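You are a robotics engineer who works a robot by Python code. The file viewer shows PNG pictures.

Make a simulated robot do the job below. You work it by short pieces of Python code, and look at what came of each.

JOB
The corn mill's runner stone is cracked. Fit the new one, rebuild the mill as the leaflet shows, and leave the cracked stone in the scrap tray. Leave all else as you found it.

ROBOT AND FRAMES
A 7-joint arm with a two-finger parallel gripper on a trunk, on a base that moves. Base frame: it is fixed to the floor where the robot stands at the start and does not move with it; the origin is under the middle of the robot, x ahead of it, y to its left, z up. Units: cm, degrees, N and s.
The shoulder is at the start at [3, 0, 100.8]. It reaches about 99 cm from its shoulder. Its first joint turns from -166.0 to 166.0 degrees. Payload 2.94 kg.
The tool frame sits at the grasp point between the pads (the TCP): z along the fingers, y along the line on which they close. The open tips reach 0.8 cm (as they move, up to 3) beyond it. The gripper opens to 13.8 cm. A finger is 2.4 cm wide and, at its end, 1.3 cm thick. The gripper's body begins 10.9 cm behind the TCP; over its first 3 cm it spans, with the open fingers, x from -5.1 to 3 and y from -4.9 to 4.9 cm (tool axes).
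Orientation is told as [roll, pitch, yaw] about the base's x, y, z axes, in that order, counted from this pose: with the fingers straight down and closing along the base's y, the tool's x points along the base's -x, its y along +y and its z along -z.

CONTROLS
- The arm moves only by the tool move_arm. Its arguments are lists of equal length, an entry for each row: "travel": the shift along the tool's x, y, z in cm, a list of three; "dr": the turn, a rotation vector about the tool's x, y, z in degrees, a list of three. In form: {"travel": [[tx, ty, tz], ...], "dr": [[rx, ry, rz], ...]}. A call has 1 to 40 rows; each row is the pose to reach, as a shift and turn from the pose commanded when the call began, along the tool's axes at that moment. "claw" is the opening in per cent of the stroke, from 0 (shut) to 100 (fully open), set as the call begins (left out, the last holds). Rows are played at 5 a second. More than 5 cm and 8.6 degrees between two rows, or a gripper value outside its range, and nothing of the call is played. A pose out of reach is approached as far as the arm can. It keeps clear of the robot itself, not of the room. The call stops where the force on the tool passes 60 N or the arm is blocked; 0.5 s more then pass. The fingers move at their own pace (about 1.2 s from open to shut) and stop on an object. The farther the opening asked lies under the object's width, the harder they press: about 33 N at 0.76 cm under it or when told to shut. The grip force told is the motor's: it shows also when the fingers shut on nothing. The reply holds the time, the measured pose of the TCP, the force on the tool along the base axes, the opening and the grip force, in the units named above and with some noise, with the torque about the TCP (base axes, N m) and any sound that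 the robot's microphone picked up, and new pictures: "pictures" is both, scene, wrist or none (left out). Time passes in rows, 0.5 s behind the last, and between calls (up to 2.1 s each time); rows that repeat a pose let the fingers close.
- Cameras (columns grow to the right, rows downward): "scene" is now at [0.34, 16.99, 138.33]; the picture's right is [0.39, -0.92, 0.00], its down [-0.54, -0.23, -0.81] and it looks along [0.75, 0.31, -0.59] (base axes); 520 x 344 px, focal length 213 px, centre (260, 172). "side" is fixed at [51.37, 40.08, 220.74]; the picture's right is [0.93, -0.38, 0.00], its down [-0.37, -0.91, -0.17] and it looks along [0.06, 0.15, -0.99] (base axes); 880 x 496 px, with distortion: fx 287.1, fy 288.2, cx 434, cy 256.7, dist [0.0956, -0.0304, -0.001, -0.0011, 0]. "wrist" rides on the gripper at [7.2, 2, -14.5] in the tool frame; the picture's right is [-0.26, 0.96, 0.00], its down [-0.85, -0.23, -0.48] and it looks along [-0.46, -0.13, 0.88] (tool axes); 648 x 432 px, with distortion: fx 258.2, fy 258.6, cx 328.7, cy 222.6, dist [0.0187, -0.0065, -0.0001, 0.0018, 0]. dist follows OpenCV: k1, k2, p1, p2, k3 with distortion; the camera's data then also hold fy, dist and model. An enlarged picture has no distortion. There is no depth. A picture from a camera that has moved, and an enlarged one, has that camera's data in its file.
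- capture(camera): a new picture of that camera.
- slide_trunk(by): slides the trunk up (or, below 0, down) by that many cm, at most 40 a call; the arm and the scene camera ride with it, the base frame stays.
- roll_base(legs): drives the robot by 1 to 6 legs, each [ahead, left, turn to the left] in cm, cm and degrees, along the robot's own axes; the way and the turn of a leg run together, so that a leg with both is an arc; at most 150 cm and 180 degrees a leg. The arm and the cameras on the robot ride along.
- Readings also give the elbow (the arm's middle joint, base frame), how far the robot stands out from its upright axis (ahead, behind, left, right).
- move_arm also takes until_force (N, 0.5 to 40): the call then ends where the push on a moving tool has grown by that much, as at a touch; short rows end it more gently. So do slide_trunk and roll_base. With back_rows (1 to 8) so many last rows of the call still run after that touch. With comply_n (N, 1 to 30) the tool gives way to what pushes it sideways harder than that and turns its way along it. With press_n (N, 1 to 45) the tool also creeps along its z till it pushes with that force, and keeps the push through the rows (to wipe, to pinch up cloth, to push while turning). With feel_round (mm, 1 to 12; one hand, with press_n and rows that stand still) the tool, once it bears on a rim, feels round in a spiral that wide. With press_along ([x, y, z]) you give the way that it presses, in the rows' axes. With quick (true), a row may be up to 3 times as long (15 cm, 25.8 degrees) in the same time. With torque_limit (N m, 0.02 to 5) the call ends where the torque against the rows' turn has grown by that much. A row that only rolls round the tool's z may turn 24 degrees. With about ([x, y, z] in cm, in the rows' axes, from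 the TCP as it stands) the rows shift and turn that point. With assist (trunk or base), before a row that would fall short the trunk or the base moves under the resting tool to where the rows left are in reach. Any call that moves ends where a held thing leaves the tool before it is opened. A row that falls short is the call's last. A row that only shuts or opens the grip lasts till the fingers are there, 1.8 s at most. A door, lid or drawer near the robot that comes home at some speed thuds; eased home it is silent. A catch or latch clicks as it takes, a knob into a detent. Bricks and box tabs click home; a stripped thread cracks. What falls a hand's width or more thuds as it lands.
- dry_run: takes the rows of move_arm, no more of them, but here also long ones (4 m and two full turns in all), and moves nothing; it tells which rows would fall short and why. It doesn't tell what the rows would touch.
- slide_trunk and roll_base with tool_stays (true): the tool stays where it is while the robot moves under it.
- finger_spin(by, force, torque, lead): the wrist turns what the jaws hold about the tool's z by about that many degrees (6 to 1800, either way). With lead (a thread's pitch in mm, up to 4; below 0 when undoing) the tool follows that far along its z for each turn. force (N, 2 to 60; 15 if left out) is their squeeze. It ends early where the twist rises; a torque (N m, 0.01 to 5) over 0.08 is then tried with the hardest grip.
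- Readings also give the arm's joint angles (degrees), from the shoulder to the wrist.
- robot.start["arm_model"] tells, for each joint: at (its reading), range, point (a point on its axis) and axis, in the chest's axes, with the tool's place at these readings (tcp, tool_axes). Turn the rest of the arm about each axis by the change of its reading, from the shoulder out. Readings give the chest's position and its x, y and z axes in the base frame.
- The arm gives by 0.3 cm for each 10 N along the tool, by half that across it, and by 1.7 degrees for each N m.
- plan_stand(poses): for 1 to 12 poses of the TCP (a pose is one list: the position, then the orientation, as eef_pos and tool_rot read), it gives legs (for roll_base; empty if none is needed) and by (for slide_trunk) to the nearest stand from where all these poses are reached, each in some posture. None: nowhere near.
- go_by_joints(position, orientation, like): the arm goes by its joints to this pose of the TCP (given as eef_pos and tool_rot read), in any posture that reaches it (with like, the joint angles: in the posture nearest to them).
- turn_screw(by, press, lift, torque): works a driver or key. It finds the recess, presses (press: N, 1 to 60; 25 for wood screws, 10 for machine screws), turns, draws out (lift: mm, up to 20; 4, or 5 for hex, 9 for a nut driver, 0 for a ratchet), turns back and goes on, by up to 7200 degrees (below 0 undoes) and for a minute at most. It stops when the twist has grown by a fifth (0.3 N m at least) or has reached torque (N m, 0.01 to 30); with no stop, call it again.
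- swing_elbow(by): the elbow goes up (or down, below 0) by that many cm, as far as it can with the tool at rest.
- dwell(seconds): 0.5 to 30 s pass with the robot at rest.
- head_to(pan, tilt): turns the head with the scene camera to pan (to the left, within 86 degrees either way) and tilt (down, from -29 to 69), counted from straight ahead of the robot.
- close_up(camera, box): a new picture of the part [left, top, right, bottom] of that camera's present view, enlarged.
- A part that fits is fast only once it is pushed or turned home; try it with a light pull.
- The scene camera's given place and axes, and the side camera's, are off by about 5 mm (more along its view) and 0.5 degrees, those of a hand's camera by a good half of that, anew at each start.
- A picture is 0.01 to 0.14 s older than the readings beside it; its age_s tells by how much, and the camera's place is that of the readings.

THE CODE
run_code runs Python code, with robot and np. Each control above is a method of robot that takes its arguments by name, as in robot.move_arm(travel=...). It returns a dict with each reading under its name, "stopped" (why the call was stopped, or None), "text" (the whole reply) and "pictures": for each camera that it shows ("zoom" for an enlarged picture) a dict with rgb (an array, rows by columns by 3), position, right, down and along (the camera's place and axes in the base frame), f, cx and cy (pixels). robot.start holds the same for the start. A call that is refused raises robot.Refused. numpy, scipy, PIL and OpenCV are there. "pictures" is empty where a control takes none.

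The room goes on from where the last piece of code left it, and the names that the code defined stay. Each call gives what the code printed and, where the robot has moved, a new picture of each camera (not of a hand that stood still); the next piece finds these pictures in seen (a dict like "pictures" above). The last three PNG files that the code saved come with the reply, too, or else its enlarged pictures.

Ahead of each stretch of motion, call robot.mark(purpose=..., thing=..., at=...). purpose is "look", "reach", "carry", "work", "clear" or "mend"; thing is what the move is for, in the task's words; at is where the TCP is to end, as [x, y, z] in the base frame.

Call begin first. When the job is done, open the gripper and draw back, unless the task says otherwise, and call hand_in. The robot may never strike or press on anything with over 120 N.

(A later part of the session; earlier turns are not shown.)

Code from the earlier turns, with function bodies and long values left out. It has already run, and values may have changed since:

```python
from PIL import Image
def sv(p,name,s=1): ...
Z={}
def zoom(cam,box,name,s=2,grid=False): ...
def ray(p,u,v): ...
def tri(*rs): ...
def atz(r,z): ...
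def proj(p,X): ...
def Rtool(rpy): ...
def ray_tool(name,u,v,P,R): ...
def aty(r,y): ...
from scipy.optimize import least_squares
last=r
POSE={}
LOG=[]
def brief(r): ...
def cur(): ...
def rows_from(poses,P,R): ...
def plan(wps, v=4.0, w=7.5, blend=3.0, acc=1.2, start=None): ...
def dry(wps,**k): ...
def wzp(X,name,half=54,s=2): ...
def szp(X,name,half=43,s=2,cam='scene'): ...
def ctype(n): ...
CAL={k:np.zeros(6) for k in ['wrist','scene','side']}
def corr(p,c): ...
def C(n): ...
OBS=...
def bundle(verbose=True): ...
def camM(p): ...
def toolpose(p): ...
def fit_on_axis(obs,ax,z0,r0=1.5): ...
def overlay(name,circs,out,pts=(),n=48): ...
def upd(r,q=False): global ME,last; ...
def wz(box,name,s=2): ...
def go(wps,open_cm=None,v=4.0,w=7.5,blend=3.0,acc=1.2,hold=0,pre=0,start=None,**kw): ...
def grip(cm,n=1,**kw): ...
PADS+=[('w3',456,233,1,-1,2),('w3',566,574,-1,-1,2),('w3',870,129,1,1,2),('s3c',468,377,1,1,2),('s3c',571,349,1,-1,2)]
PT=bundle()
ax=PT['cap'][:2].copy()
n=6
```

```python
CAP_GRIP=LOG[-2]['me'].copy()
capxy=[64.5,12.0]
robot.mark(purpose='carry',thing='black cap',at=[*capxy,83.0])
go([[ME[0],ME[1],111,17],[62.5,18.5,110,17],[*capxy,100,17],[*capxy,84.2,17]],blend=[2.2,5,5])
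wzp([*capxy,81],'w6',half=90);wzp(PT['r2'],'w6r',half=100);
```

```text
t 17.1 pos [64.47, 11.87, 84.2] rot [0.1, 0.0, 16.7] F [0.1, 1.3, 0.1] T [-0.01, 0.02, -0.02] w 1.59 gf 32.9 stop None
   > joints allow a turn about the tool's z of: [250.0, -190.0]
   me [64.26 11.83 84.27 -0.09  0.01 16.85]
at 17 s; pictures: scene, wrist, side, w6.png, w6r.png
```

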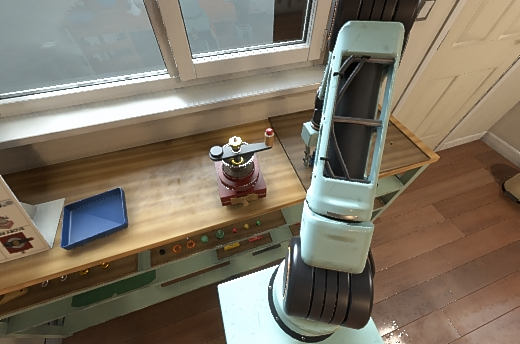

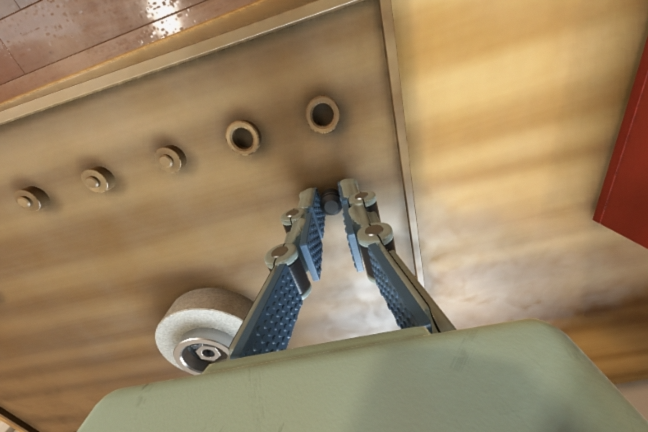

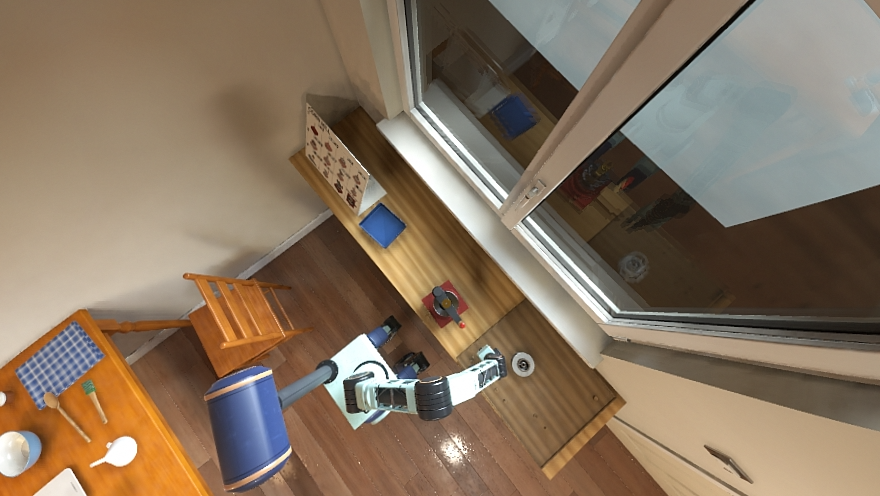

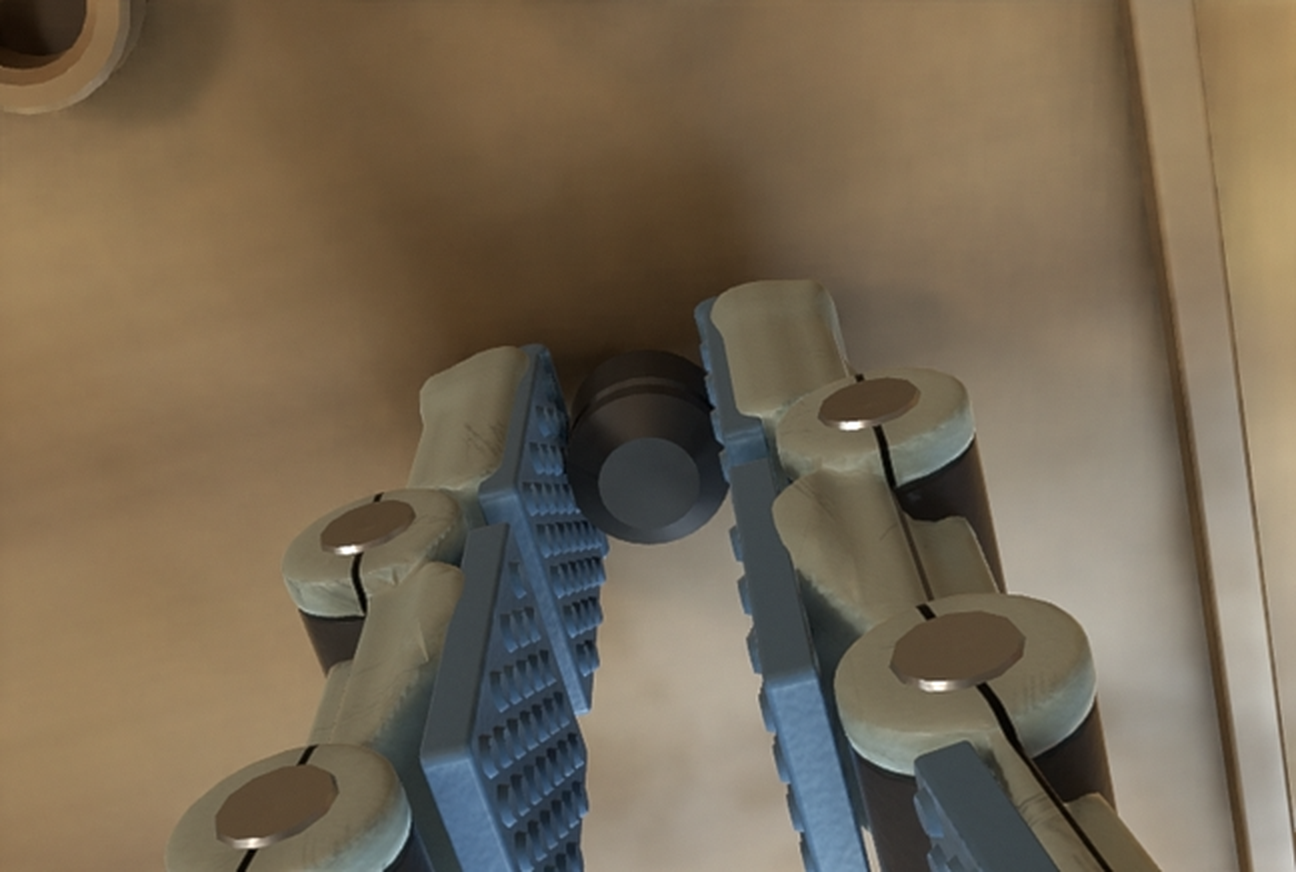

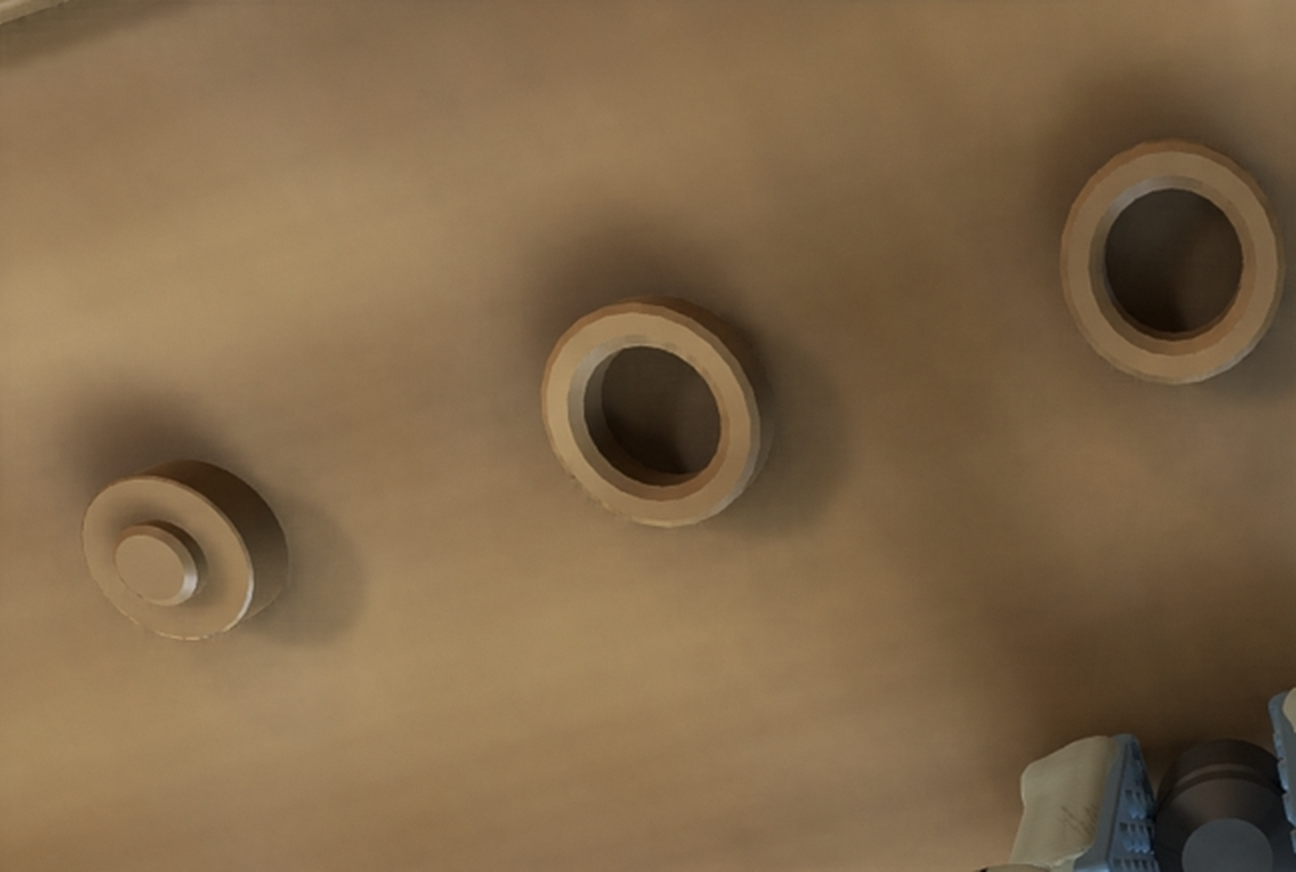

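```python
wzp(PT['r4'],'w6q',half=92)
def down(d,step=0.15,f=2.5,**kw):
    n=int(np.ceil(d/step)); R=Rtool(ME[3:]); v=R.T@[0,0,-1.]
    return upd(robot.move_arm(travel=[(v*d*(i+1)/n).tolist() for i in range(n)],dr=[[0,0,0]]*n,until_force=f,**kw))
r=down(1.9)
if r['stopped']:
    CAP_SET=ME.copy()
    robot.mark(purpose='clear',thing='black cap',at=ME[:3].tolist())
    grip(3.2)
wzp([*ME[:2],81.5],'w7');
```

```text
t 18.9 pos [64.41, 12.03, 83.64] rot [0.1, 0.0, 16.7] F [0.2, 0.6, 0.9] T [0.04, 0.0, 0.03] w 1.59 gf 32.6 stop stopped in row 6: the force on the tool changed by as much as was asked; the commanded pose now lies on the row's line, as far along as the tool got
   > joints allow a turn about the tool's z of: [250.0, -190.0]
   > stopped in row 6: the force on the tool changed by as much as was asked; the commanded pose now lies on the row's line, as far along as the tool got
   me [64.36 11.97 83.63 -0.04  0.04 16.78]
t 19.6 pos [64.37, 11.95, 83.74] rot [0.1, 0.0, 16.7] F [0.1, -0.6, 2.3] T [0.0, 0.0, 0.02] w 3.16 gf 0.0 stop None
   > mean force: [0.03, -0.39, 1.66]
   > joints allow a turn about the tool's z of: [250.0, -190.0]
   me [64.41 11.82 83.82 -0.04 -0.02 16.81]
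at 20 s; pictures: scene, wrist, side, w6q.png, w7.png
```

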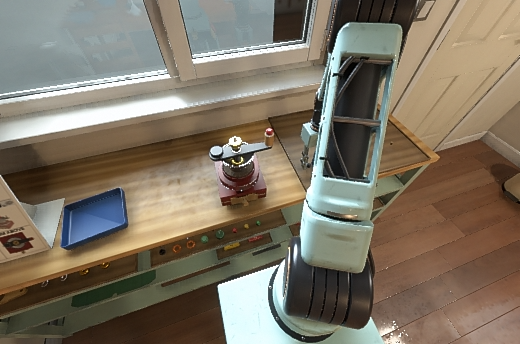

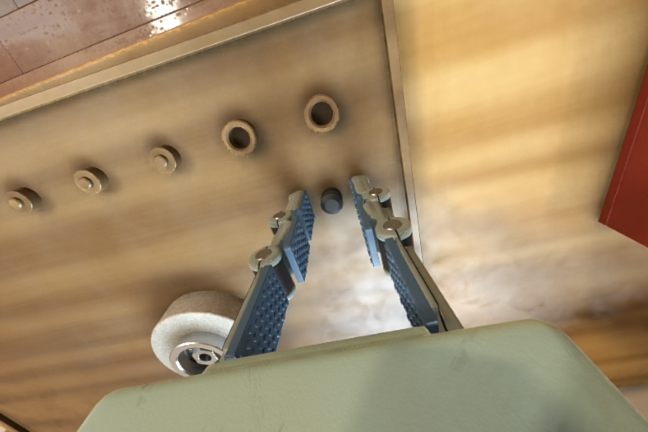

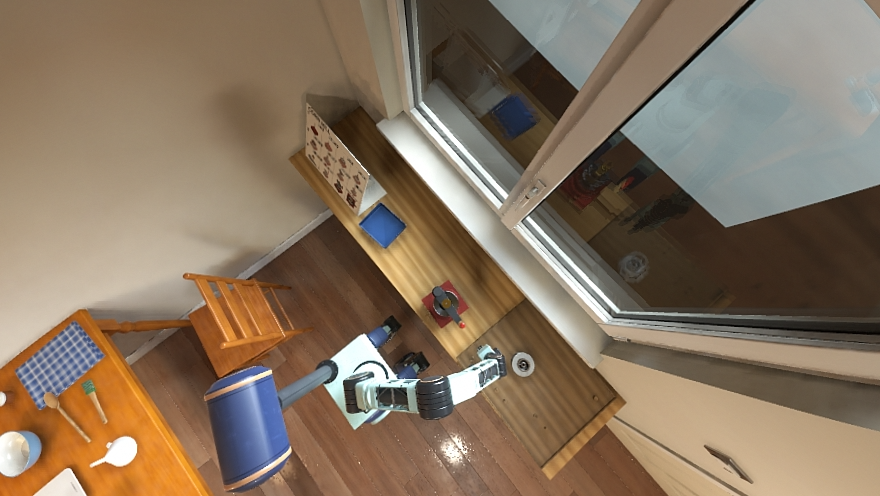

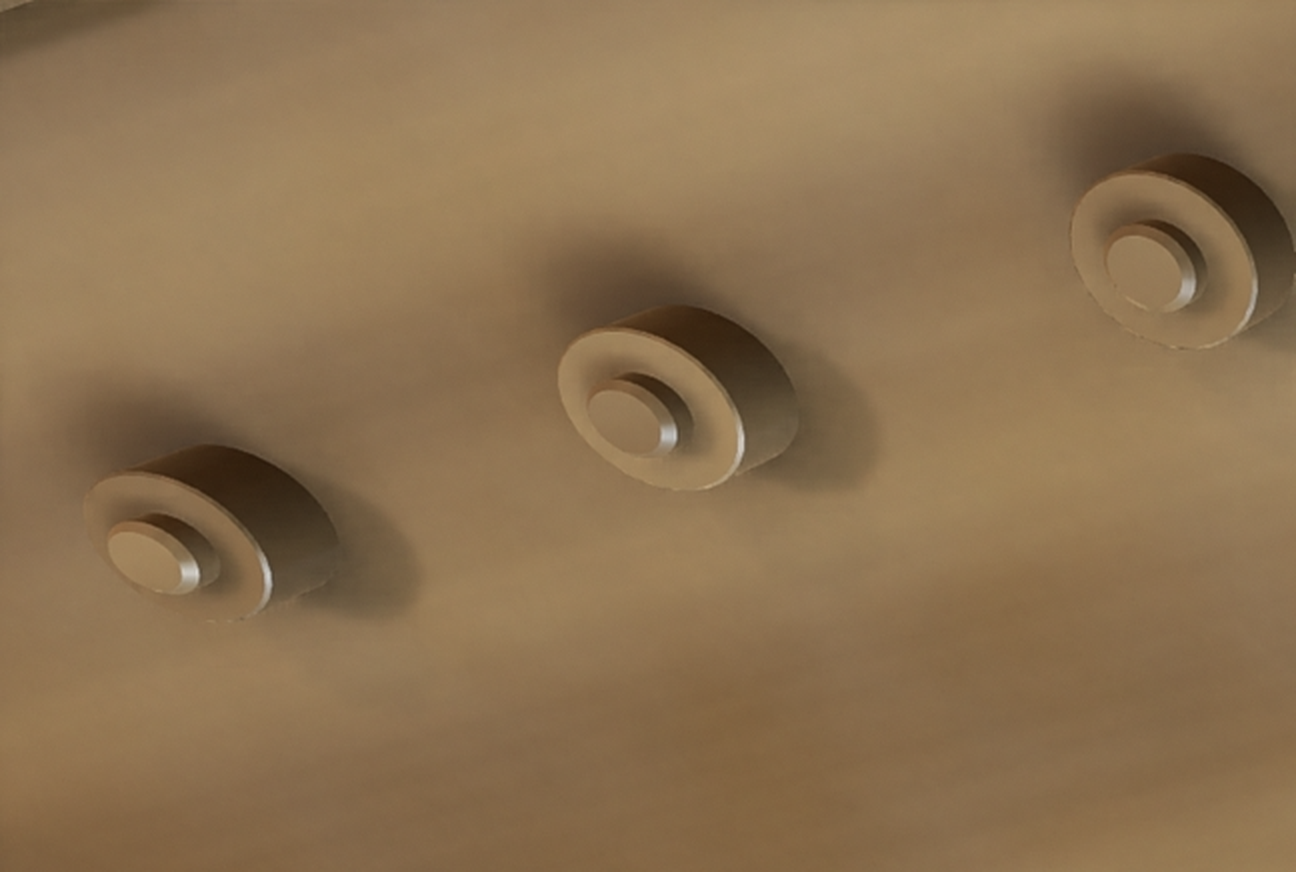

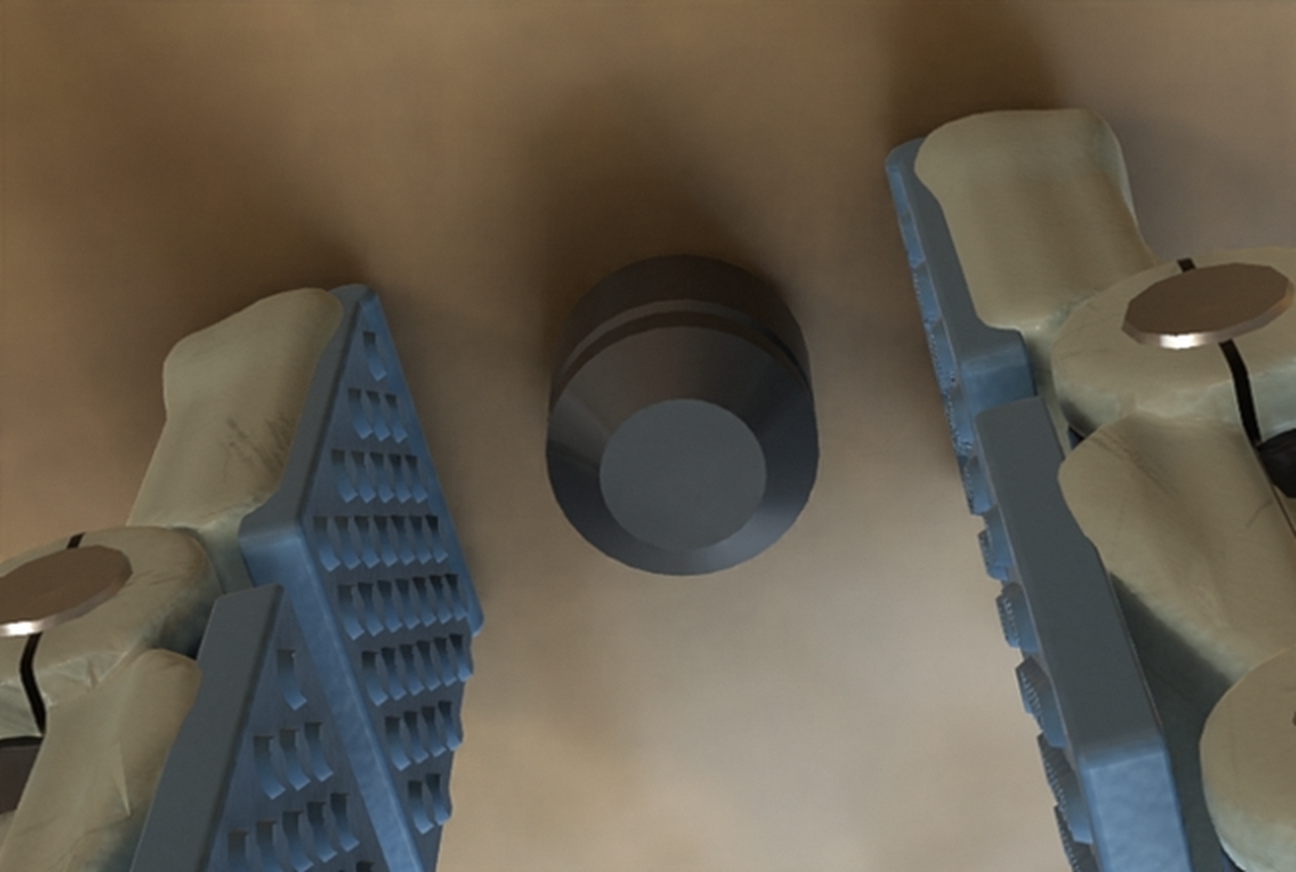

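```python
OBS['r1']+=[('w6r',1171,262)];OBS['r2']+=[('w6r',651,415)];OBS['r3']+=[('w6r',149,567),('w6q',1144,271)];OBS['r4']+=[('w6q',624,423)];OBS['r5']+=[('w6q',144,561)]
def vkey(n): return ctype(n)+str(Z[n]['position'])
def bundle(verbose=True,sv_=0.05):
    global VOFF
    names=list(OBS); X0=[tri(*[ray(C(n),u,v) for n,u,v in OBS[k]])[0] for k in names]
    views=sorted({vkey(n) for k in names for n,_,_ in OBS[k] if n[0]!='t'}); nv=len(views)
    nk=max(p[5] for p in PADS)+1; o=20+nk
    x0=np.r_[np.concatenate([CAL[k] for k in CAL]),[0.8]+[2.9]*(nk-1),1.18,0,np.zeros(3*nv),np.ravel(X0)]
    def f(x,show=False):
        cal={k:x[6*i:6*i+6] for i,k in enumerate(CAL)}; zt=x[18:18+nk]; hw,dw=x[18+nk:o]; vo=dict(zip(views,x[o:o+3*nv].reshape(-1,3))); X=x[o+3*nv:].reshape(-1,3); res=[]; cc={}
        def cam(n):
            if n not in cc: cc[n]=(corr(Z[n],cal[ctype(n)]),vo.get(VK[n],0))
            return cc[n]
        for k,Xk in zip(names,X):
            for n,u,v in OBS[k]:
                p,off=cam(n); e=proj(p,Xk-off)-[u,v]; sg=np.hypot(1.5,0.015*p['f']*p['s']/np.linalg.norm(Xk-p['position'])); res+=list(e/sg)
                if show and np.abs(e/sg).max()>2: print('  big',k,n,e.round(1))
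        for n,u,v,sx,sy,key in PADS:
            P,rp,w=POSE[n]; e=proj(cam(n)[0],P+RT[n]@[sx*hw,sy*(w/2+dw),zt[key]])-[u,v]; res+=list(e/5)
            if show and np.abs(e).max()>6: print('  pad',n,e.round(1))
        for k in cal:
            sr,stt=(0.3,0.3) if k=='wrist' else (0.5,0.6)
            res+=list(cal[k][:3]/sr)+list(cal[k][3:]/stt)
        res+=[(zt[0]-0.75)/0.1,(hw-1.18)/0.05,dw/0.08]+list(x[o:o+3*nv]/sv_)
        D=dict(zip(names,X))
        res+=[(D[a][2]-D[b][2])/0.02 for a,b in [('r1','r2'),('r4','r5'),('FL','FR'),('FL','BL'),('FL','BR')]]
        return np.array(res)
    VK={n:vkey(n) for n in Z}; RT={n:Rtool(POSE[n][1]) for n in POSE}
    s=least_squares(f,x0); x=s.x
    for i,k in enumerate(CAL): CAL[k]=x[6*i:6*i+6].copy()
    sd=np.sqrt(np.diag(np.linalg.inv(s.jac.T@s.jac)))
    PT={k:v for k,v in zip(names,x[o+3*nv:].reshape(-1,3))}; VOFF=dict(zip(views,x[o:o+3*nv].reshape(-1,3)))
    if verbose:
        f(x,True); print({k:v.round(2).tolist() for k,v in CAL.items()},x[18:o].round(2),'rms',np.sqrt(np.mean(s.fun**2)))
        for k,v in VOFF.items(): print(' ',k,v)
        for (k,v),e in zip(PT.items(),sd[o+3*nv:].reshape(-1,3)): print(k,v.round(2),e.round(2))
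    return PT
PT=bundle();ax=PT['cap'][:2].copy()
V=np.array([atz(ray(C('w3'),*uv),102.3) for uv in [(479,113),(614,45),(778,52),(744,581),(876,524)]])[:,:2]-ax
print(np.linalg.norm(V,axis=1),np.degrees(np.arctan2(V[:,1],V[:,0]))%30)
```

```text
{'wrist': [-0.16, 0.09, -0.07, -0.21, -0.01, -0.25], 'scene': [-0.01, -0.35, -0.61, 0.58, 0.88, 0.54], 'side': [-0.04, -0.09, -0.17, 0.07, -0.1, -1.2]} [0.75 2.88 2.82 1.19 0.  ] rms 0.5510855474203582
  scene[  0.34  16.99 138.33] [-0.05  0.05 -0.02]
  scene[ 10.12  32.48 147.93] [ 0.   -0.02  0.  ]
  scene[ 10.13  32.48 147.93] [ 0.01 -0.02  0.  ]
  scene[ 10.14  32.48 147.93] [ 0.01 -0.03 -0.01]
  wrist[ 46.77  10.   130.29] [-0.03  0.13  0.02]
  wrist[ 48.74  38.88 120.51] [ 0.01 -0.07  0.  ]
  wrist[ 49.01  38.64 125.83] [ 0.05 -0.04  0.07]
  wrist[56.78 11.64 98.79] [-0.   -0.   -0.07]
cap [ 56.33  38.84 104.55] [0.05 0.03 0.11]
red [ 58.88  28.58 104.54] [0.07 0.04 0.12]
wt [54.83 44.64 99.92] [0.06 0.05 0.12]
FL [46.64 44.7  86.03] [0.06 0.05 0.13]
FR [50.48 29.19 86.03] [0.06 0.04 0.13]
BR [65.96 33.03 86.04] [0.09 0.05 0.13]
BL [62.17 48.56 86.03] [0.08 0.06 0.13]
stone [78.83  0.95 83.8 ] [0.09 0.07 0.14]
r1 [58.51 11.07 81.38] [0.06 0.04 0.13]
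r2 [60.09  5.82 81.38] [0.06 0.05 0.13]
r3 [61.71  0.53 81.7 ] [0.07 0.06 0.13]
r4 [63.39 -5.03 81.68] [0.07 0.06 0.13]
r5 [ 65.06 -10.59  81.68] [0.08 0.07 0.13]
[1.83 1.86 1.91 1.93 1.98] [11.96 12.31 11.37 16.34 14.98]
at 20 s; pictures: none, as the robot has not moved
```

```python
ax=np.array([56.34,38.89])
robot.mark(purpose='reach',thing='brass nut',at=[*ax,104.0])
go([[ME[0],ME[1],100,17],[62.5,18.5,111,20],[*ax,111,28.4],[*ax,104.0,28.4]],blend=[5,5,2.5],open_cm=5.0,hold=1)
wzp([*ax,103],'w8',half=60);szp([*ax,102],'s8c');
```

```text
t 23.6 pos [56.42, 38.99, 103.82] rot [-0.1, 0.1, 28.4] F [1.3, 0.0, -0.4] T [0.01, 0.05, -0.02] w 4.96 gf 0.1 stop None
   > joints allow a turn about the tool's z of: [180.0, -220.0]
   me [ 56.48  38.86 103.82  -0.15   0.02  28.36]
at 24 s; pictures: scene, wrist, side, w8.png, s8c.png
```

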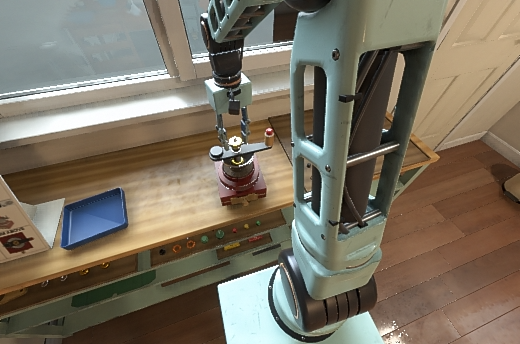

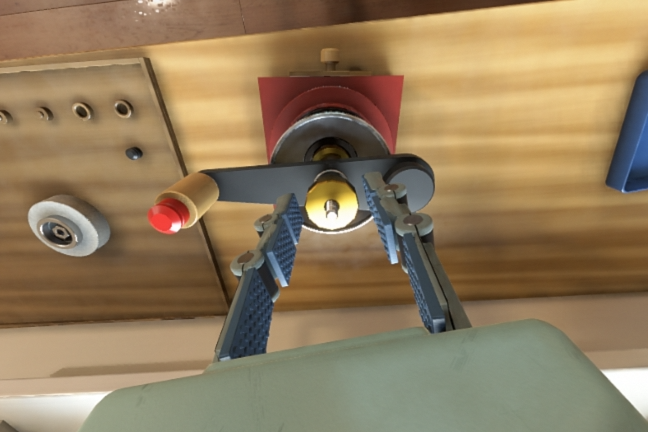

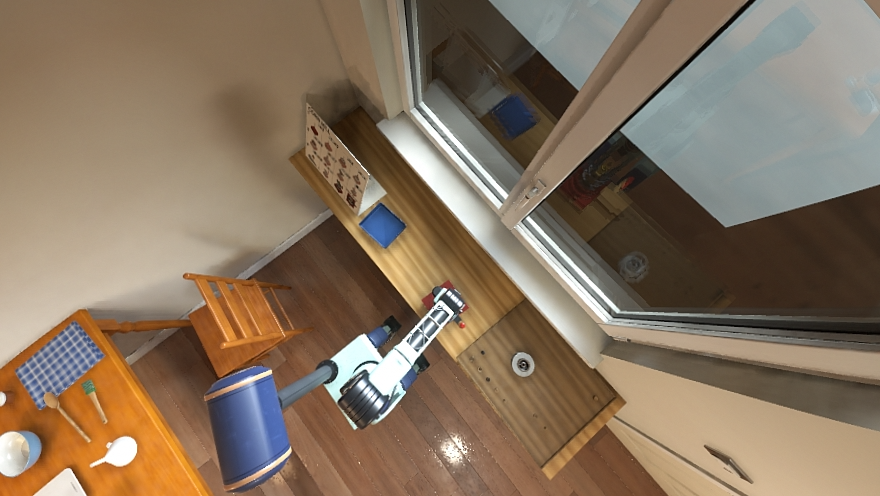

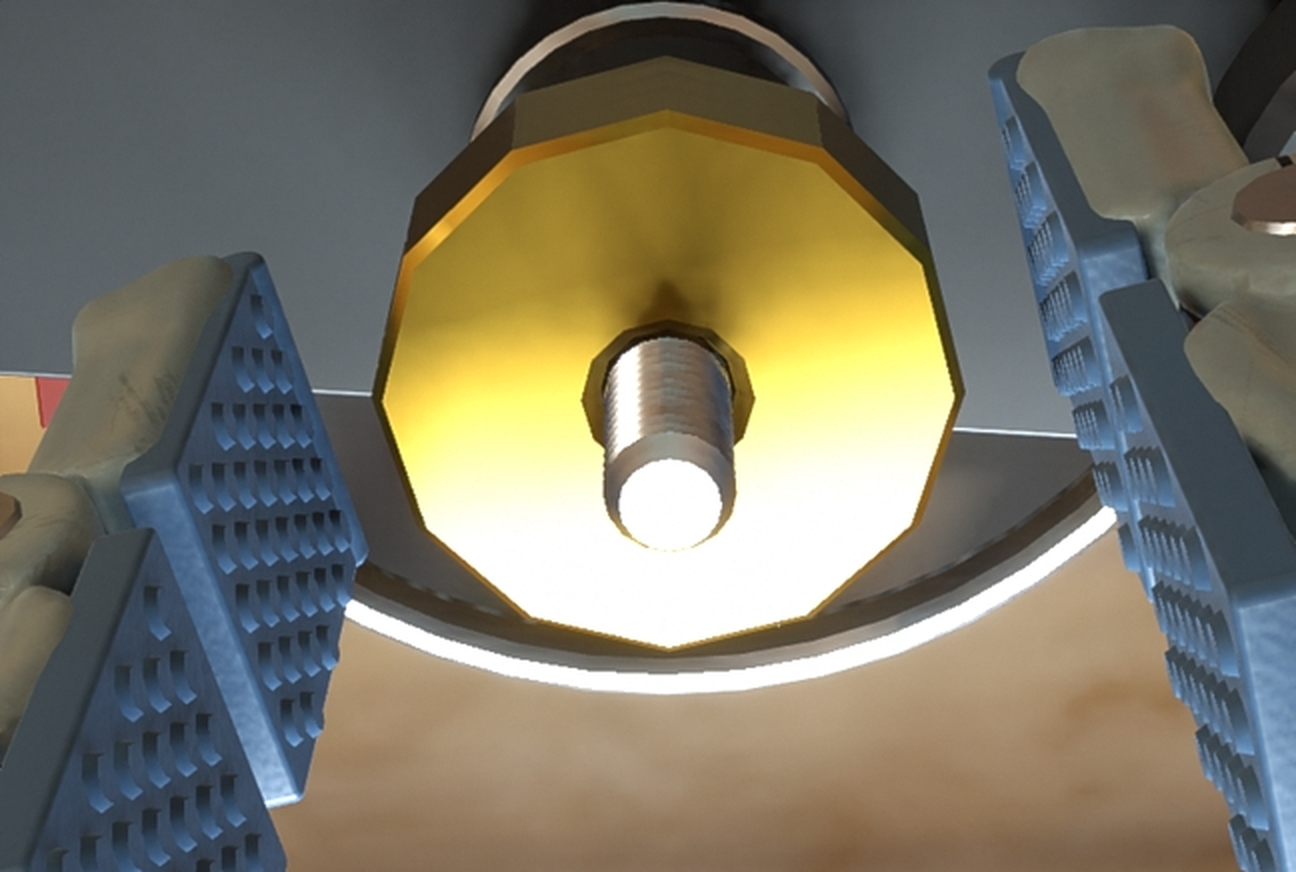

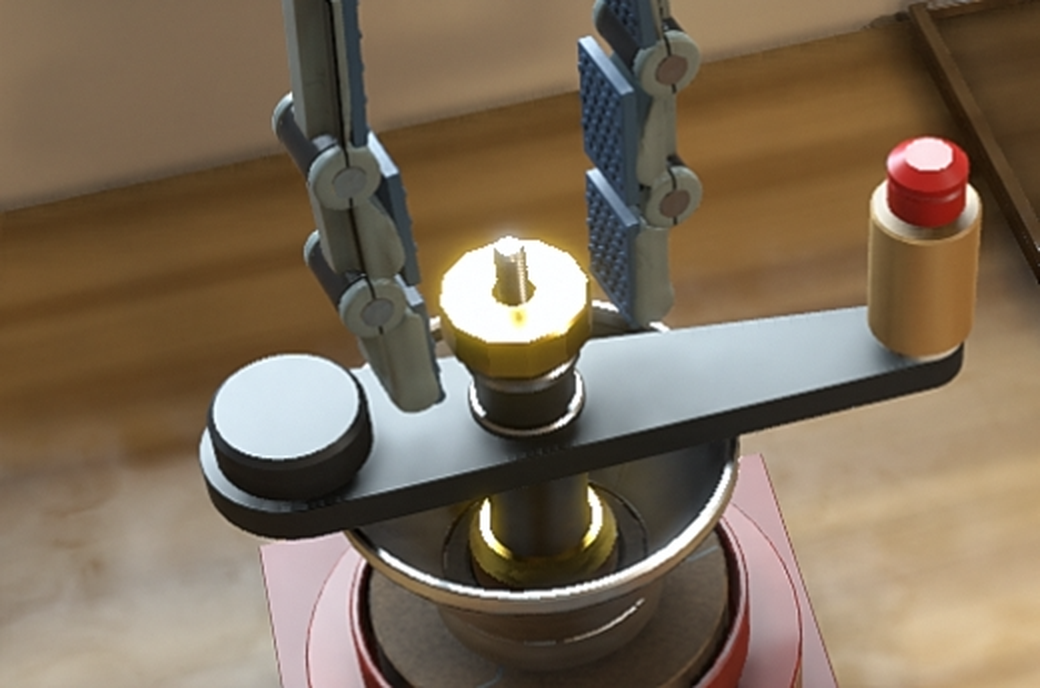

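```python
def fitcirc(name,uvs,z):
    Q=np.array([atz(ray(C(name),*uv),z)[:2] for uv in uvs])
    s=least_squares(lambda q:np.linalg.norm(Q-q[:2],axis=1)-q[2],[*Q.mean(0),1.]); return s.x.round(3),round(float(np.abs(s.fun).max()),3)
nv=[(667,109),(820,146),(931,254),(966,393),(921,526),(810,620),(669,652),(528,620),(417,528),(372,398),(404,259),(513,149)]
for z in [102.1,102.3,102.5]: print(z,fitcirc('w8',nv,z))
print('spindle top',tri(ray(C('w8'),670,504),ray(C('s8c'),508,247)))
print('nut centre',tri(ray(C('w8'),668,400),ray(C('s8c'),515,289)))
for z in [98.9,99.1]:print(fitcirc('w8',[(471,135),(505,70),(580,19),(665,0),(760,22),(820,72),(850,122)],z))
im=Image.fromarray(Z['w8']['rgb']).crop((280,150,390,285)).resize((880,1080),Image.BICUBIC);im.save('a.png')
```

```text
102.1 (array([56.5 , 38.88,  1.93]), 0.011)
102.3 (array([56.41, 38.86,  1.91]), 0.011)
102.5 (array([56.32, 38.83,  1.88]), 0.01)
spindle top (array([ 56.44,  38.88, 103.79]), [0.02, 0.02])
nut centre (array([ 56.39,  38.85, 102.43]), [0.0, 0.0])
(array([56.36, 38.82,  1.5 ]), 0.014)
(array([56.29, 38.8 ,  1.48]), 0.014)
at 24 s; pictures: a.png
```

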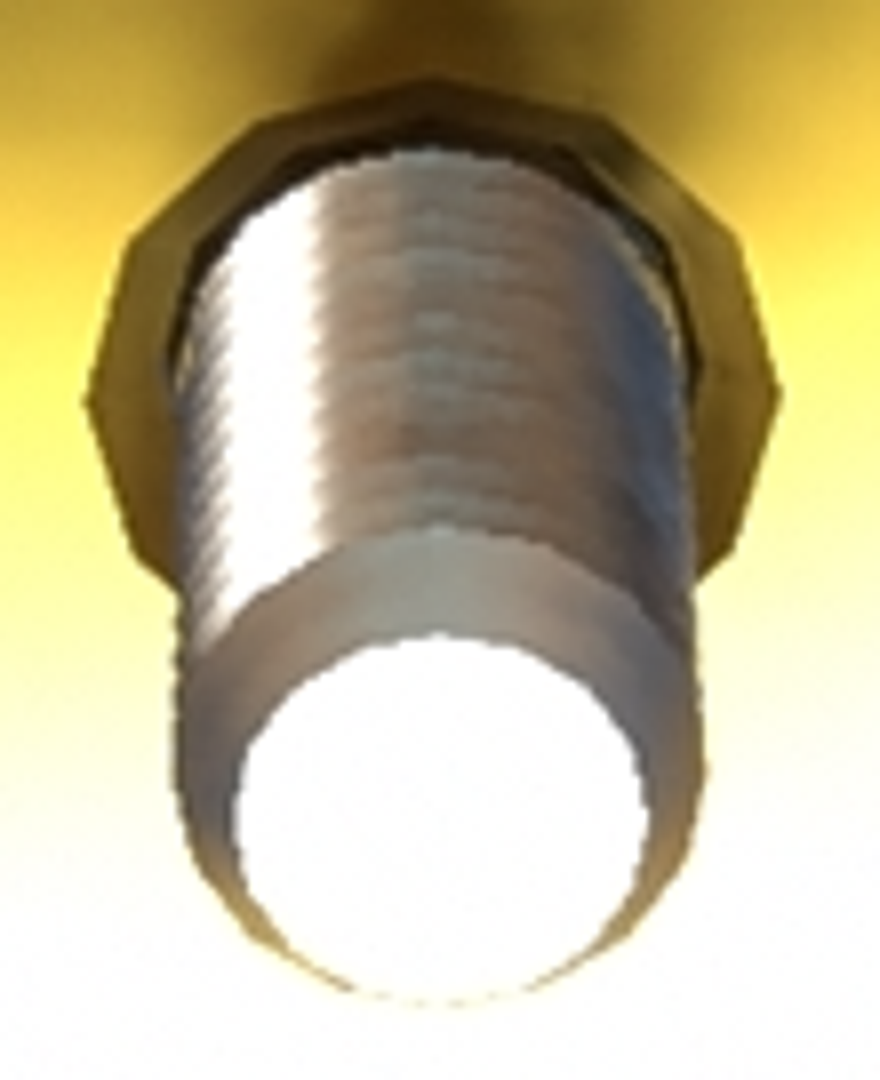

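```python
ax=np.array([56.37,38.86]); NUT0=ME.copy()
robot.mark(purpose='work',thing='brass nut',at=[*ax,106.6])
upd(robot.finger_spin(by=-360,lead=-1.25,force=20,torque=0.7))
print(last['joint angles'])
wzp([*ax,103],'w9',half=60);szp([*ax,102],'s9c');
```

```text
t 38.5 pos [56.33, 38.85, 103.99] rot [0.0, 0.0, -151.4] F [-0.3, -0.7, -1.4] T [-0.02, 0.02, -0.01] w 5.47 gf 0.1 stop None
   > mean force: [-0.26, 0.15, -1.16]
   > fingers rolled: -360.0
   > strokes: 3
   me [  56.41   38.76  103.95    0.08   -0.11 -151.4 ]
[49.1, 26.1, 67.8, 109.6, -27.3, 62.9, -162.0]
at 39 s; pictures: scene, wrist, side, w9.png, s9c.png
```

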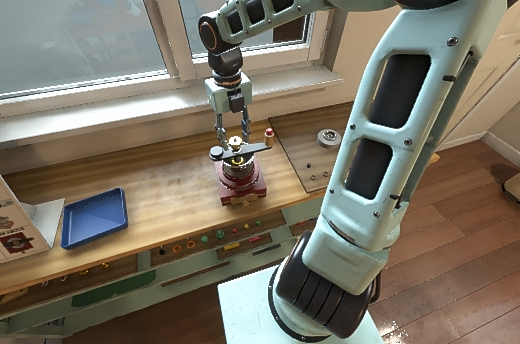

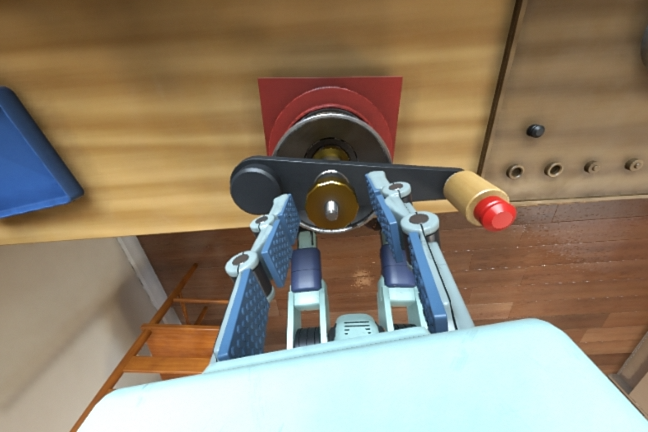

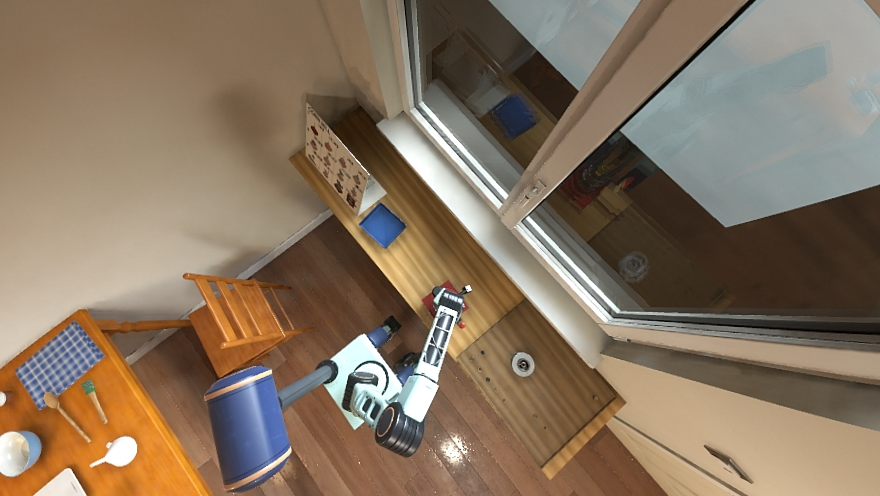

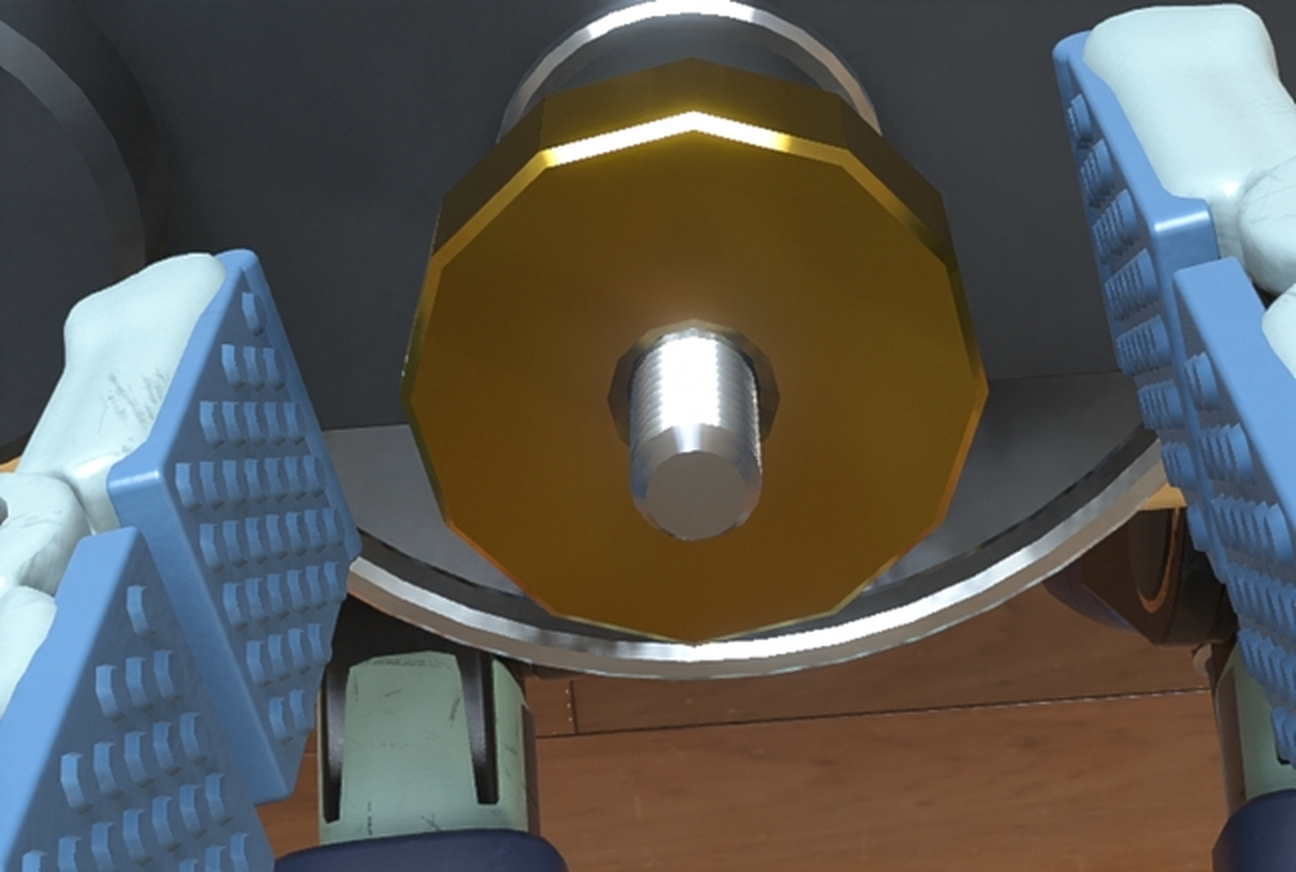

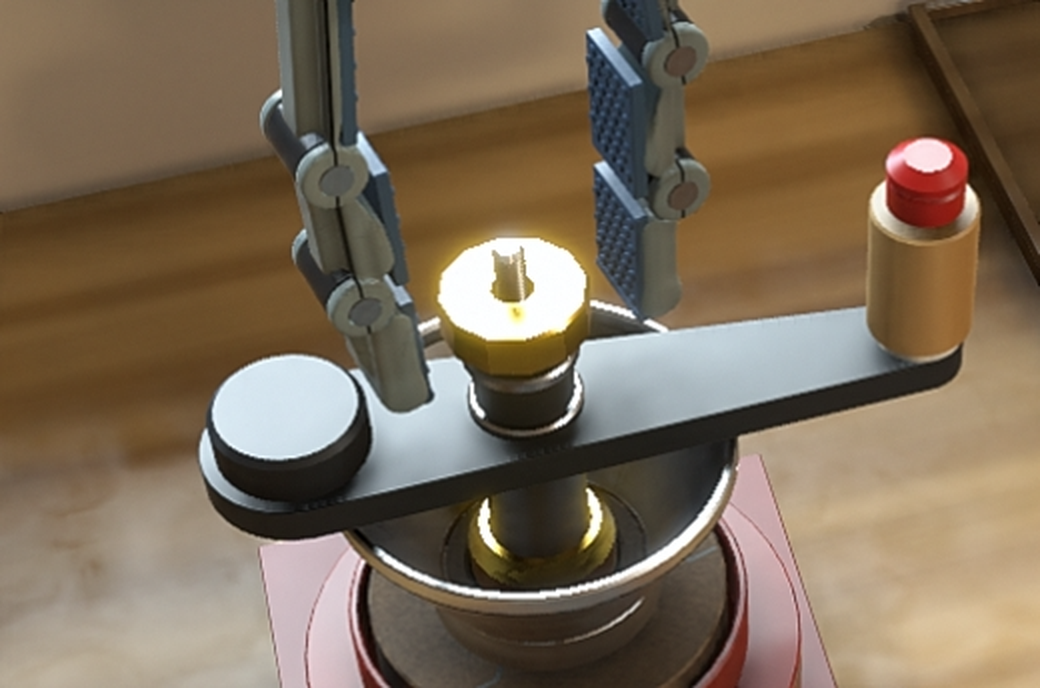

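```python
wz([440,115,648,253],'w9r');wz([245,55,415,168],'w9b');
```

```text
at 39 s; pictures: w9r.png, w9b.png
```

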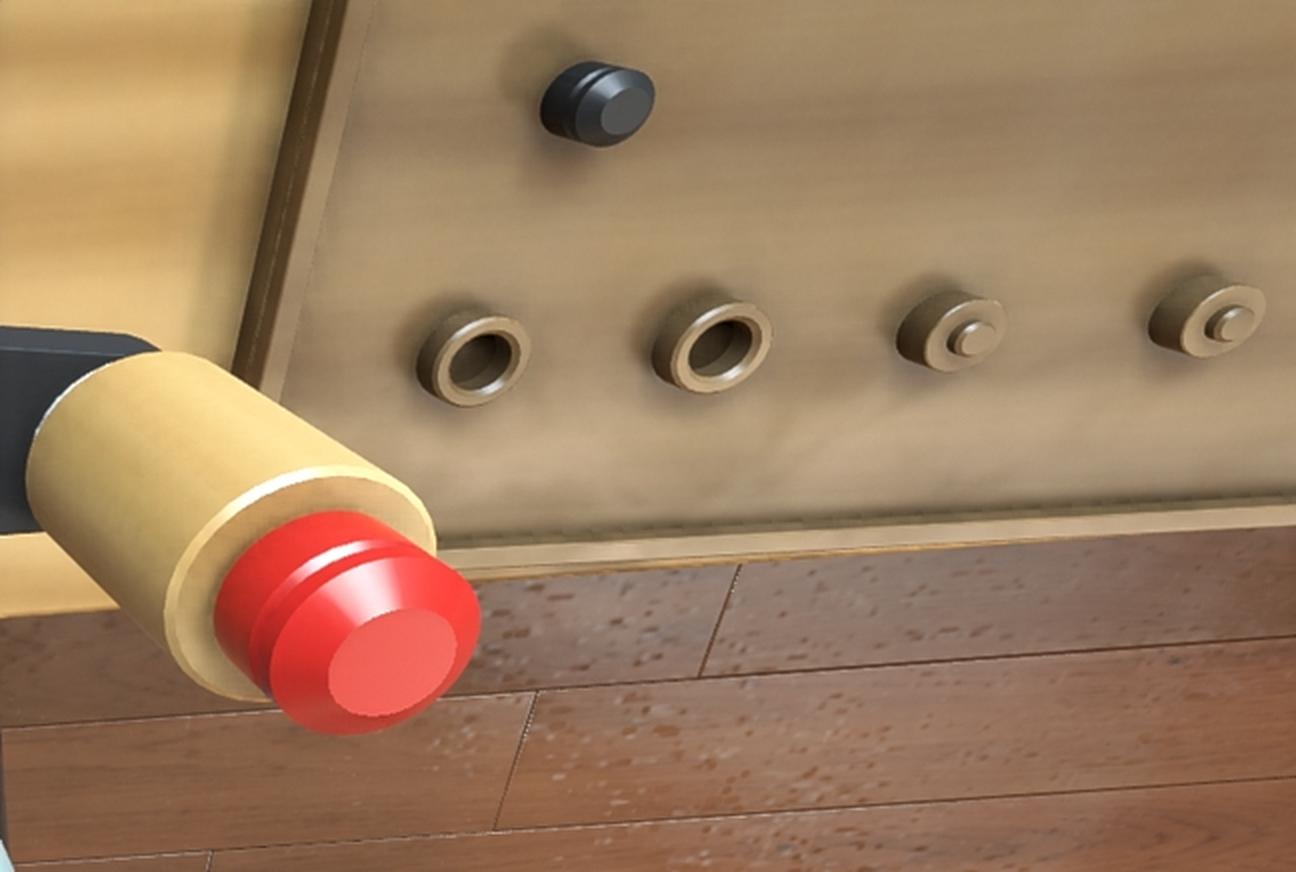

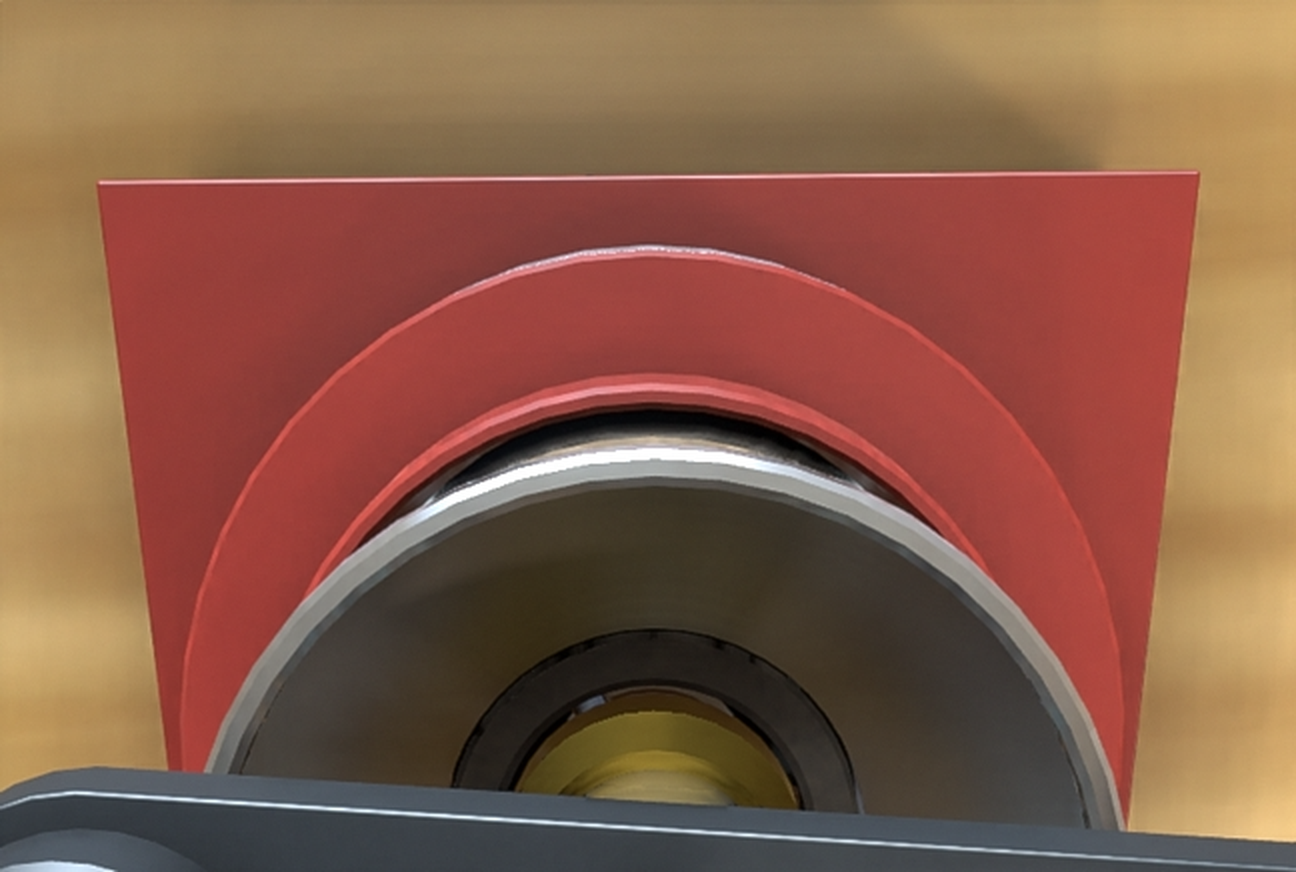

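```python
OBS['spin']=[('w8',670,504),('w9',695,495),('s8c',508,247)]
OBS['r1']+=[('w9r',482,361)];OBS['r2']+=[('w9r',721,347)];OBS['r3']+=[('w9r',978,338)];OBS['r4']+=[('w9r',1236,324)]
OBS['red']+=[('w9r',392,663),('s9c',929,155)];OBS['BL']+=[('w9b',97,181)];OBS['BR']+=[('w9b',1199,171)]
OBS['capset']=[('w7',683,474),('w9r',626,110)]
PADS+=[('w8',260,254,1,-1,3),('w8',368,557,-1,-1,3),('w8',988,72,1,1,3),('w9',254,251,1,-1,4),('w9',362,547,-1,-1,4),('w9',1053,47,1,1,4),('w7',375,286,1,-1,5),('w7',485,624,-1,-1,5),('w7',886,157,1,1,5)]
PT=bundle()
upd(robot.finger_spin(by=-1800,lead=-1.25,force=20,torque=0.7))
print(last['joint angles'])
wzp([*ax,103],'w10',half=60);szp([*ax,102],'s10c');
```

```text
{'wrist': [-0.27, 0.03, -0.08, -0.19, -0.03, -0.28], 'scene': [-0.02, -0.22, -0.65, 0.44, 0.83, 0.64], 'side': [-0.1, 0.0, -0.2, -0.11, -0.19, -1.05]} [0.73 2.86 2.79 2.76 2.82 2.81 1.19 0.01] rms 0.5518650583606427
  scene[  0.34  16.99 138.33] [-0.06  0.04 -0.03]
  scene[ 10.12  32.48 147.93] [ 0.   -0.02  0.  ]
  scene[ 10.13  32.48 147.93] [ 0.02 -0.02  0.01]
  scene[ 10.13  32.48 147.96] [-0.01  0.   -0.01]
  scene[ 10.14  32.48 147.93] [ 0.02 -0.03 -0.01]
  wrist[ 46.77  10.   130.29] [-0.04  0.14  0.02]
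  wrist[ 48.74  38.88 120.51] [ 0.01 -0.08  0.  ]
  wrist[ 49.01  38.64 125.83] [ 0.06 -0.05  0.02]
  wrist[ 49.18  37.19 118.34] [-0.02 -0.02 -0.01]
  wrist[ 63.7   40.53 118.46] [-0.02  0.06  0.08]
  wrist[56.78 11.64 98.79] [ 0.05 -0.03 -0.07]
  wrist[56.92 11.62 98.34] [-0.02  0.01 -0.01]
cap [ 56.34  38.82 104.56] [0.04 0.03 0.11]
red [ 58.89  28.59 104.55] [0.03 0.03 0.1 ]
wt [54.85 44.61 99.93] [0.04 0.04 0.11]
FL [46.7  44.66 86.07] [0.04 0.04 0.12]
FR [50.53 29.17 86.06] [0.03 0.03 0.12]
BR [66.   32.99 86.07] [0.04 0.03 0.12]
BL [62.18 48.48 86.07] [0.04 0.04 0.12]
stone [78.88  0.91 83.86] [0.07 0.06 0.13]
r1 [58.57 11.04 81.41] [0.04 0.03 0.11]
r2 [60.15  5.79 81.4 ] [0.04 0.04 0.11]
r3 [61.76  0.5  81.74] [0.05 0.05 0.12]
r4 [63.44 -5.06 81.73] [0.06 0.06 0.12]
r5 [ 65.11 -10.63  81.74] [0.06 0.07 0.12]
spin [ 56.36  38.82 103.91] [0.03 0.03 0.11]
capset [64.33 11.85 82.23] [0.04 0.05 0.13]
t 95.6 pos [56.37, 38.93, 105.0] rot [-0.1, 0.3, 172.4] F [-0.3, 1.2, -1.3] T [-0.04, 0.02, 0.01] w 3.66 gf 32.8 stop it has come off its thread and is still held
   > fingers rolled: -1405.0
   > strokes: 9
   > stopped: it has come off its thread and is still held
   me [ 56.4   38.86 104.94  -0.06   0.37 172.32]
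[17.2, 13.0, 25.5, 109.2, -6.6, 58.9, -144.4]
at 96 s; pictures: scene, wrist, side, w10.png, s10c.png
```

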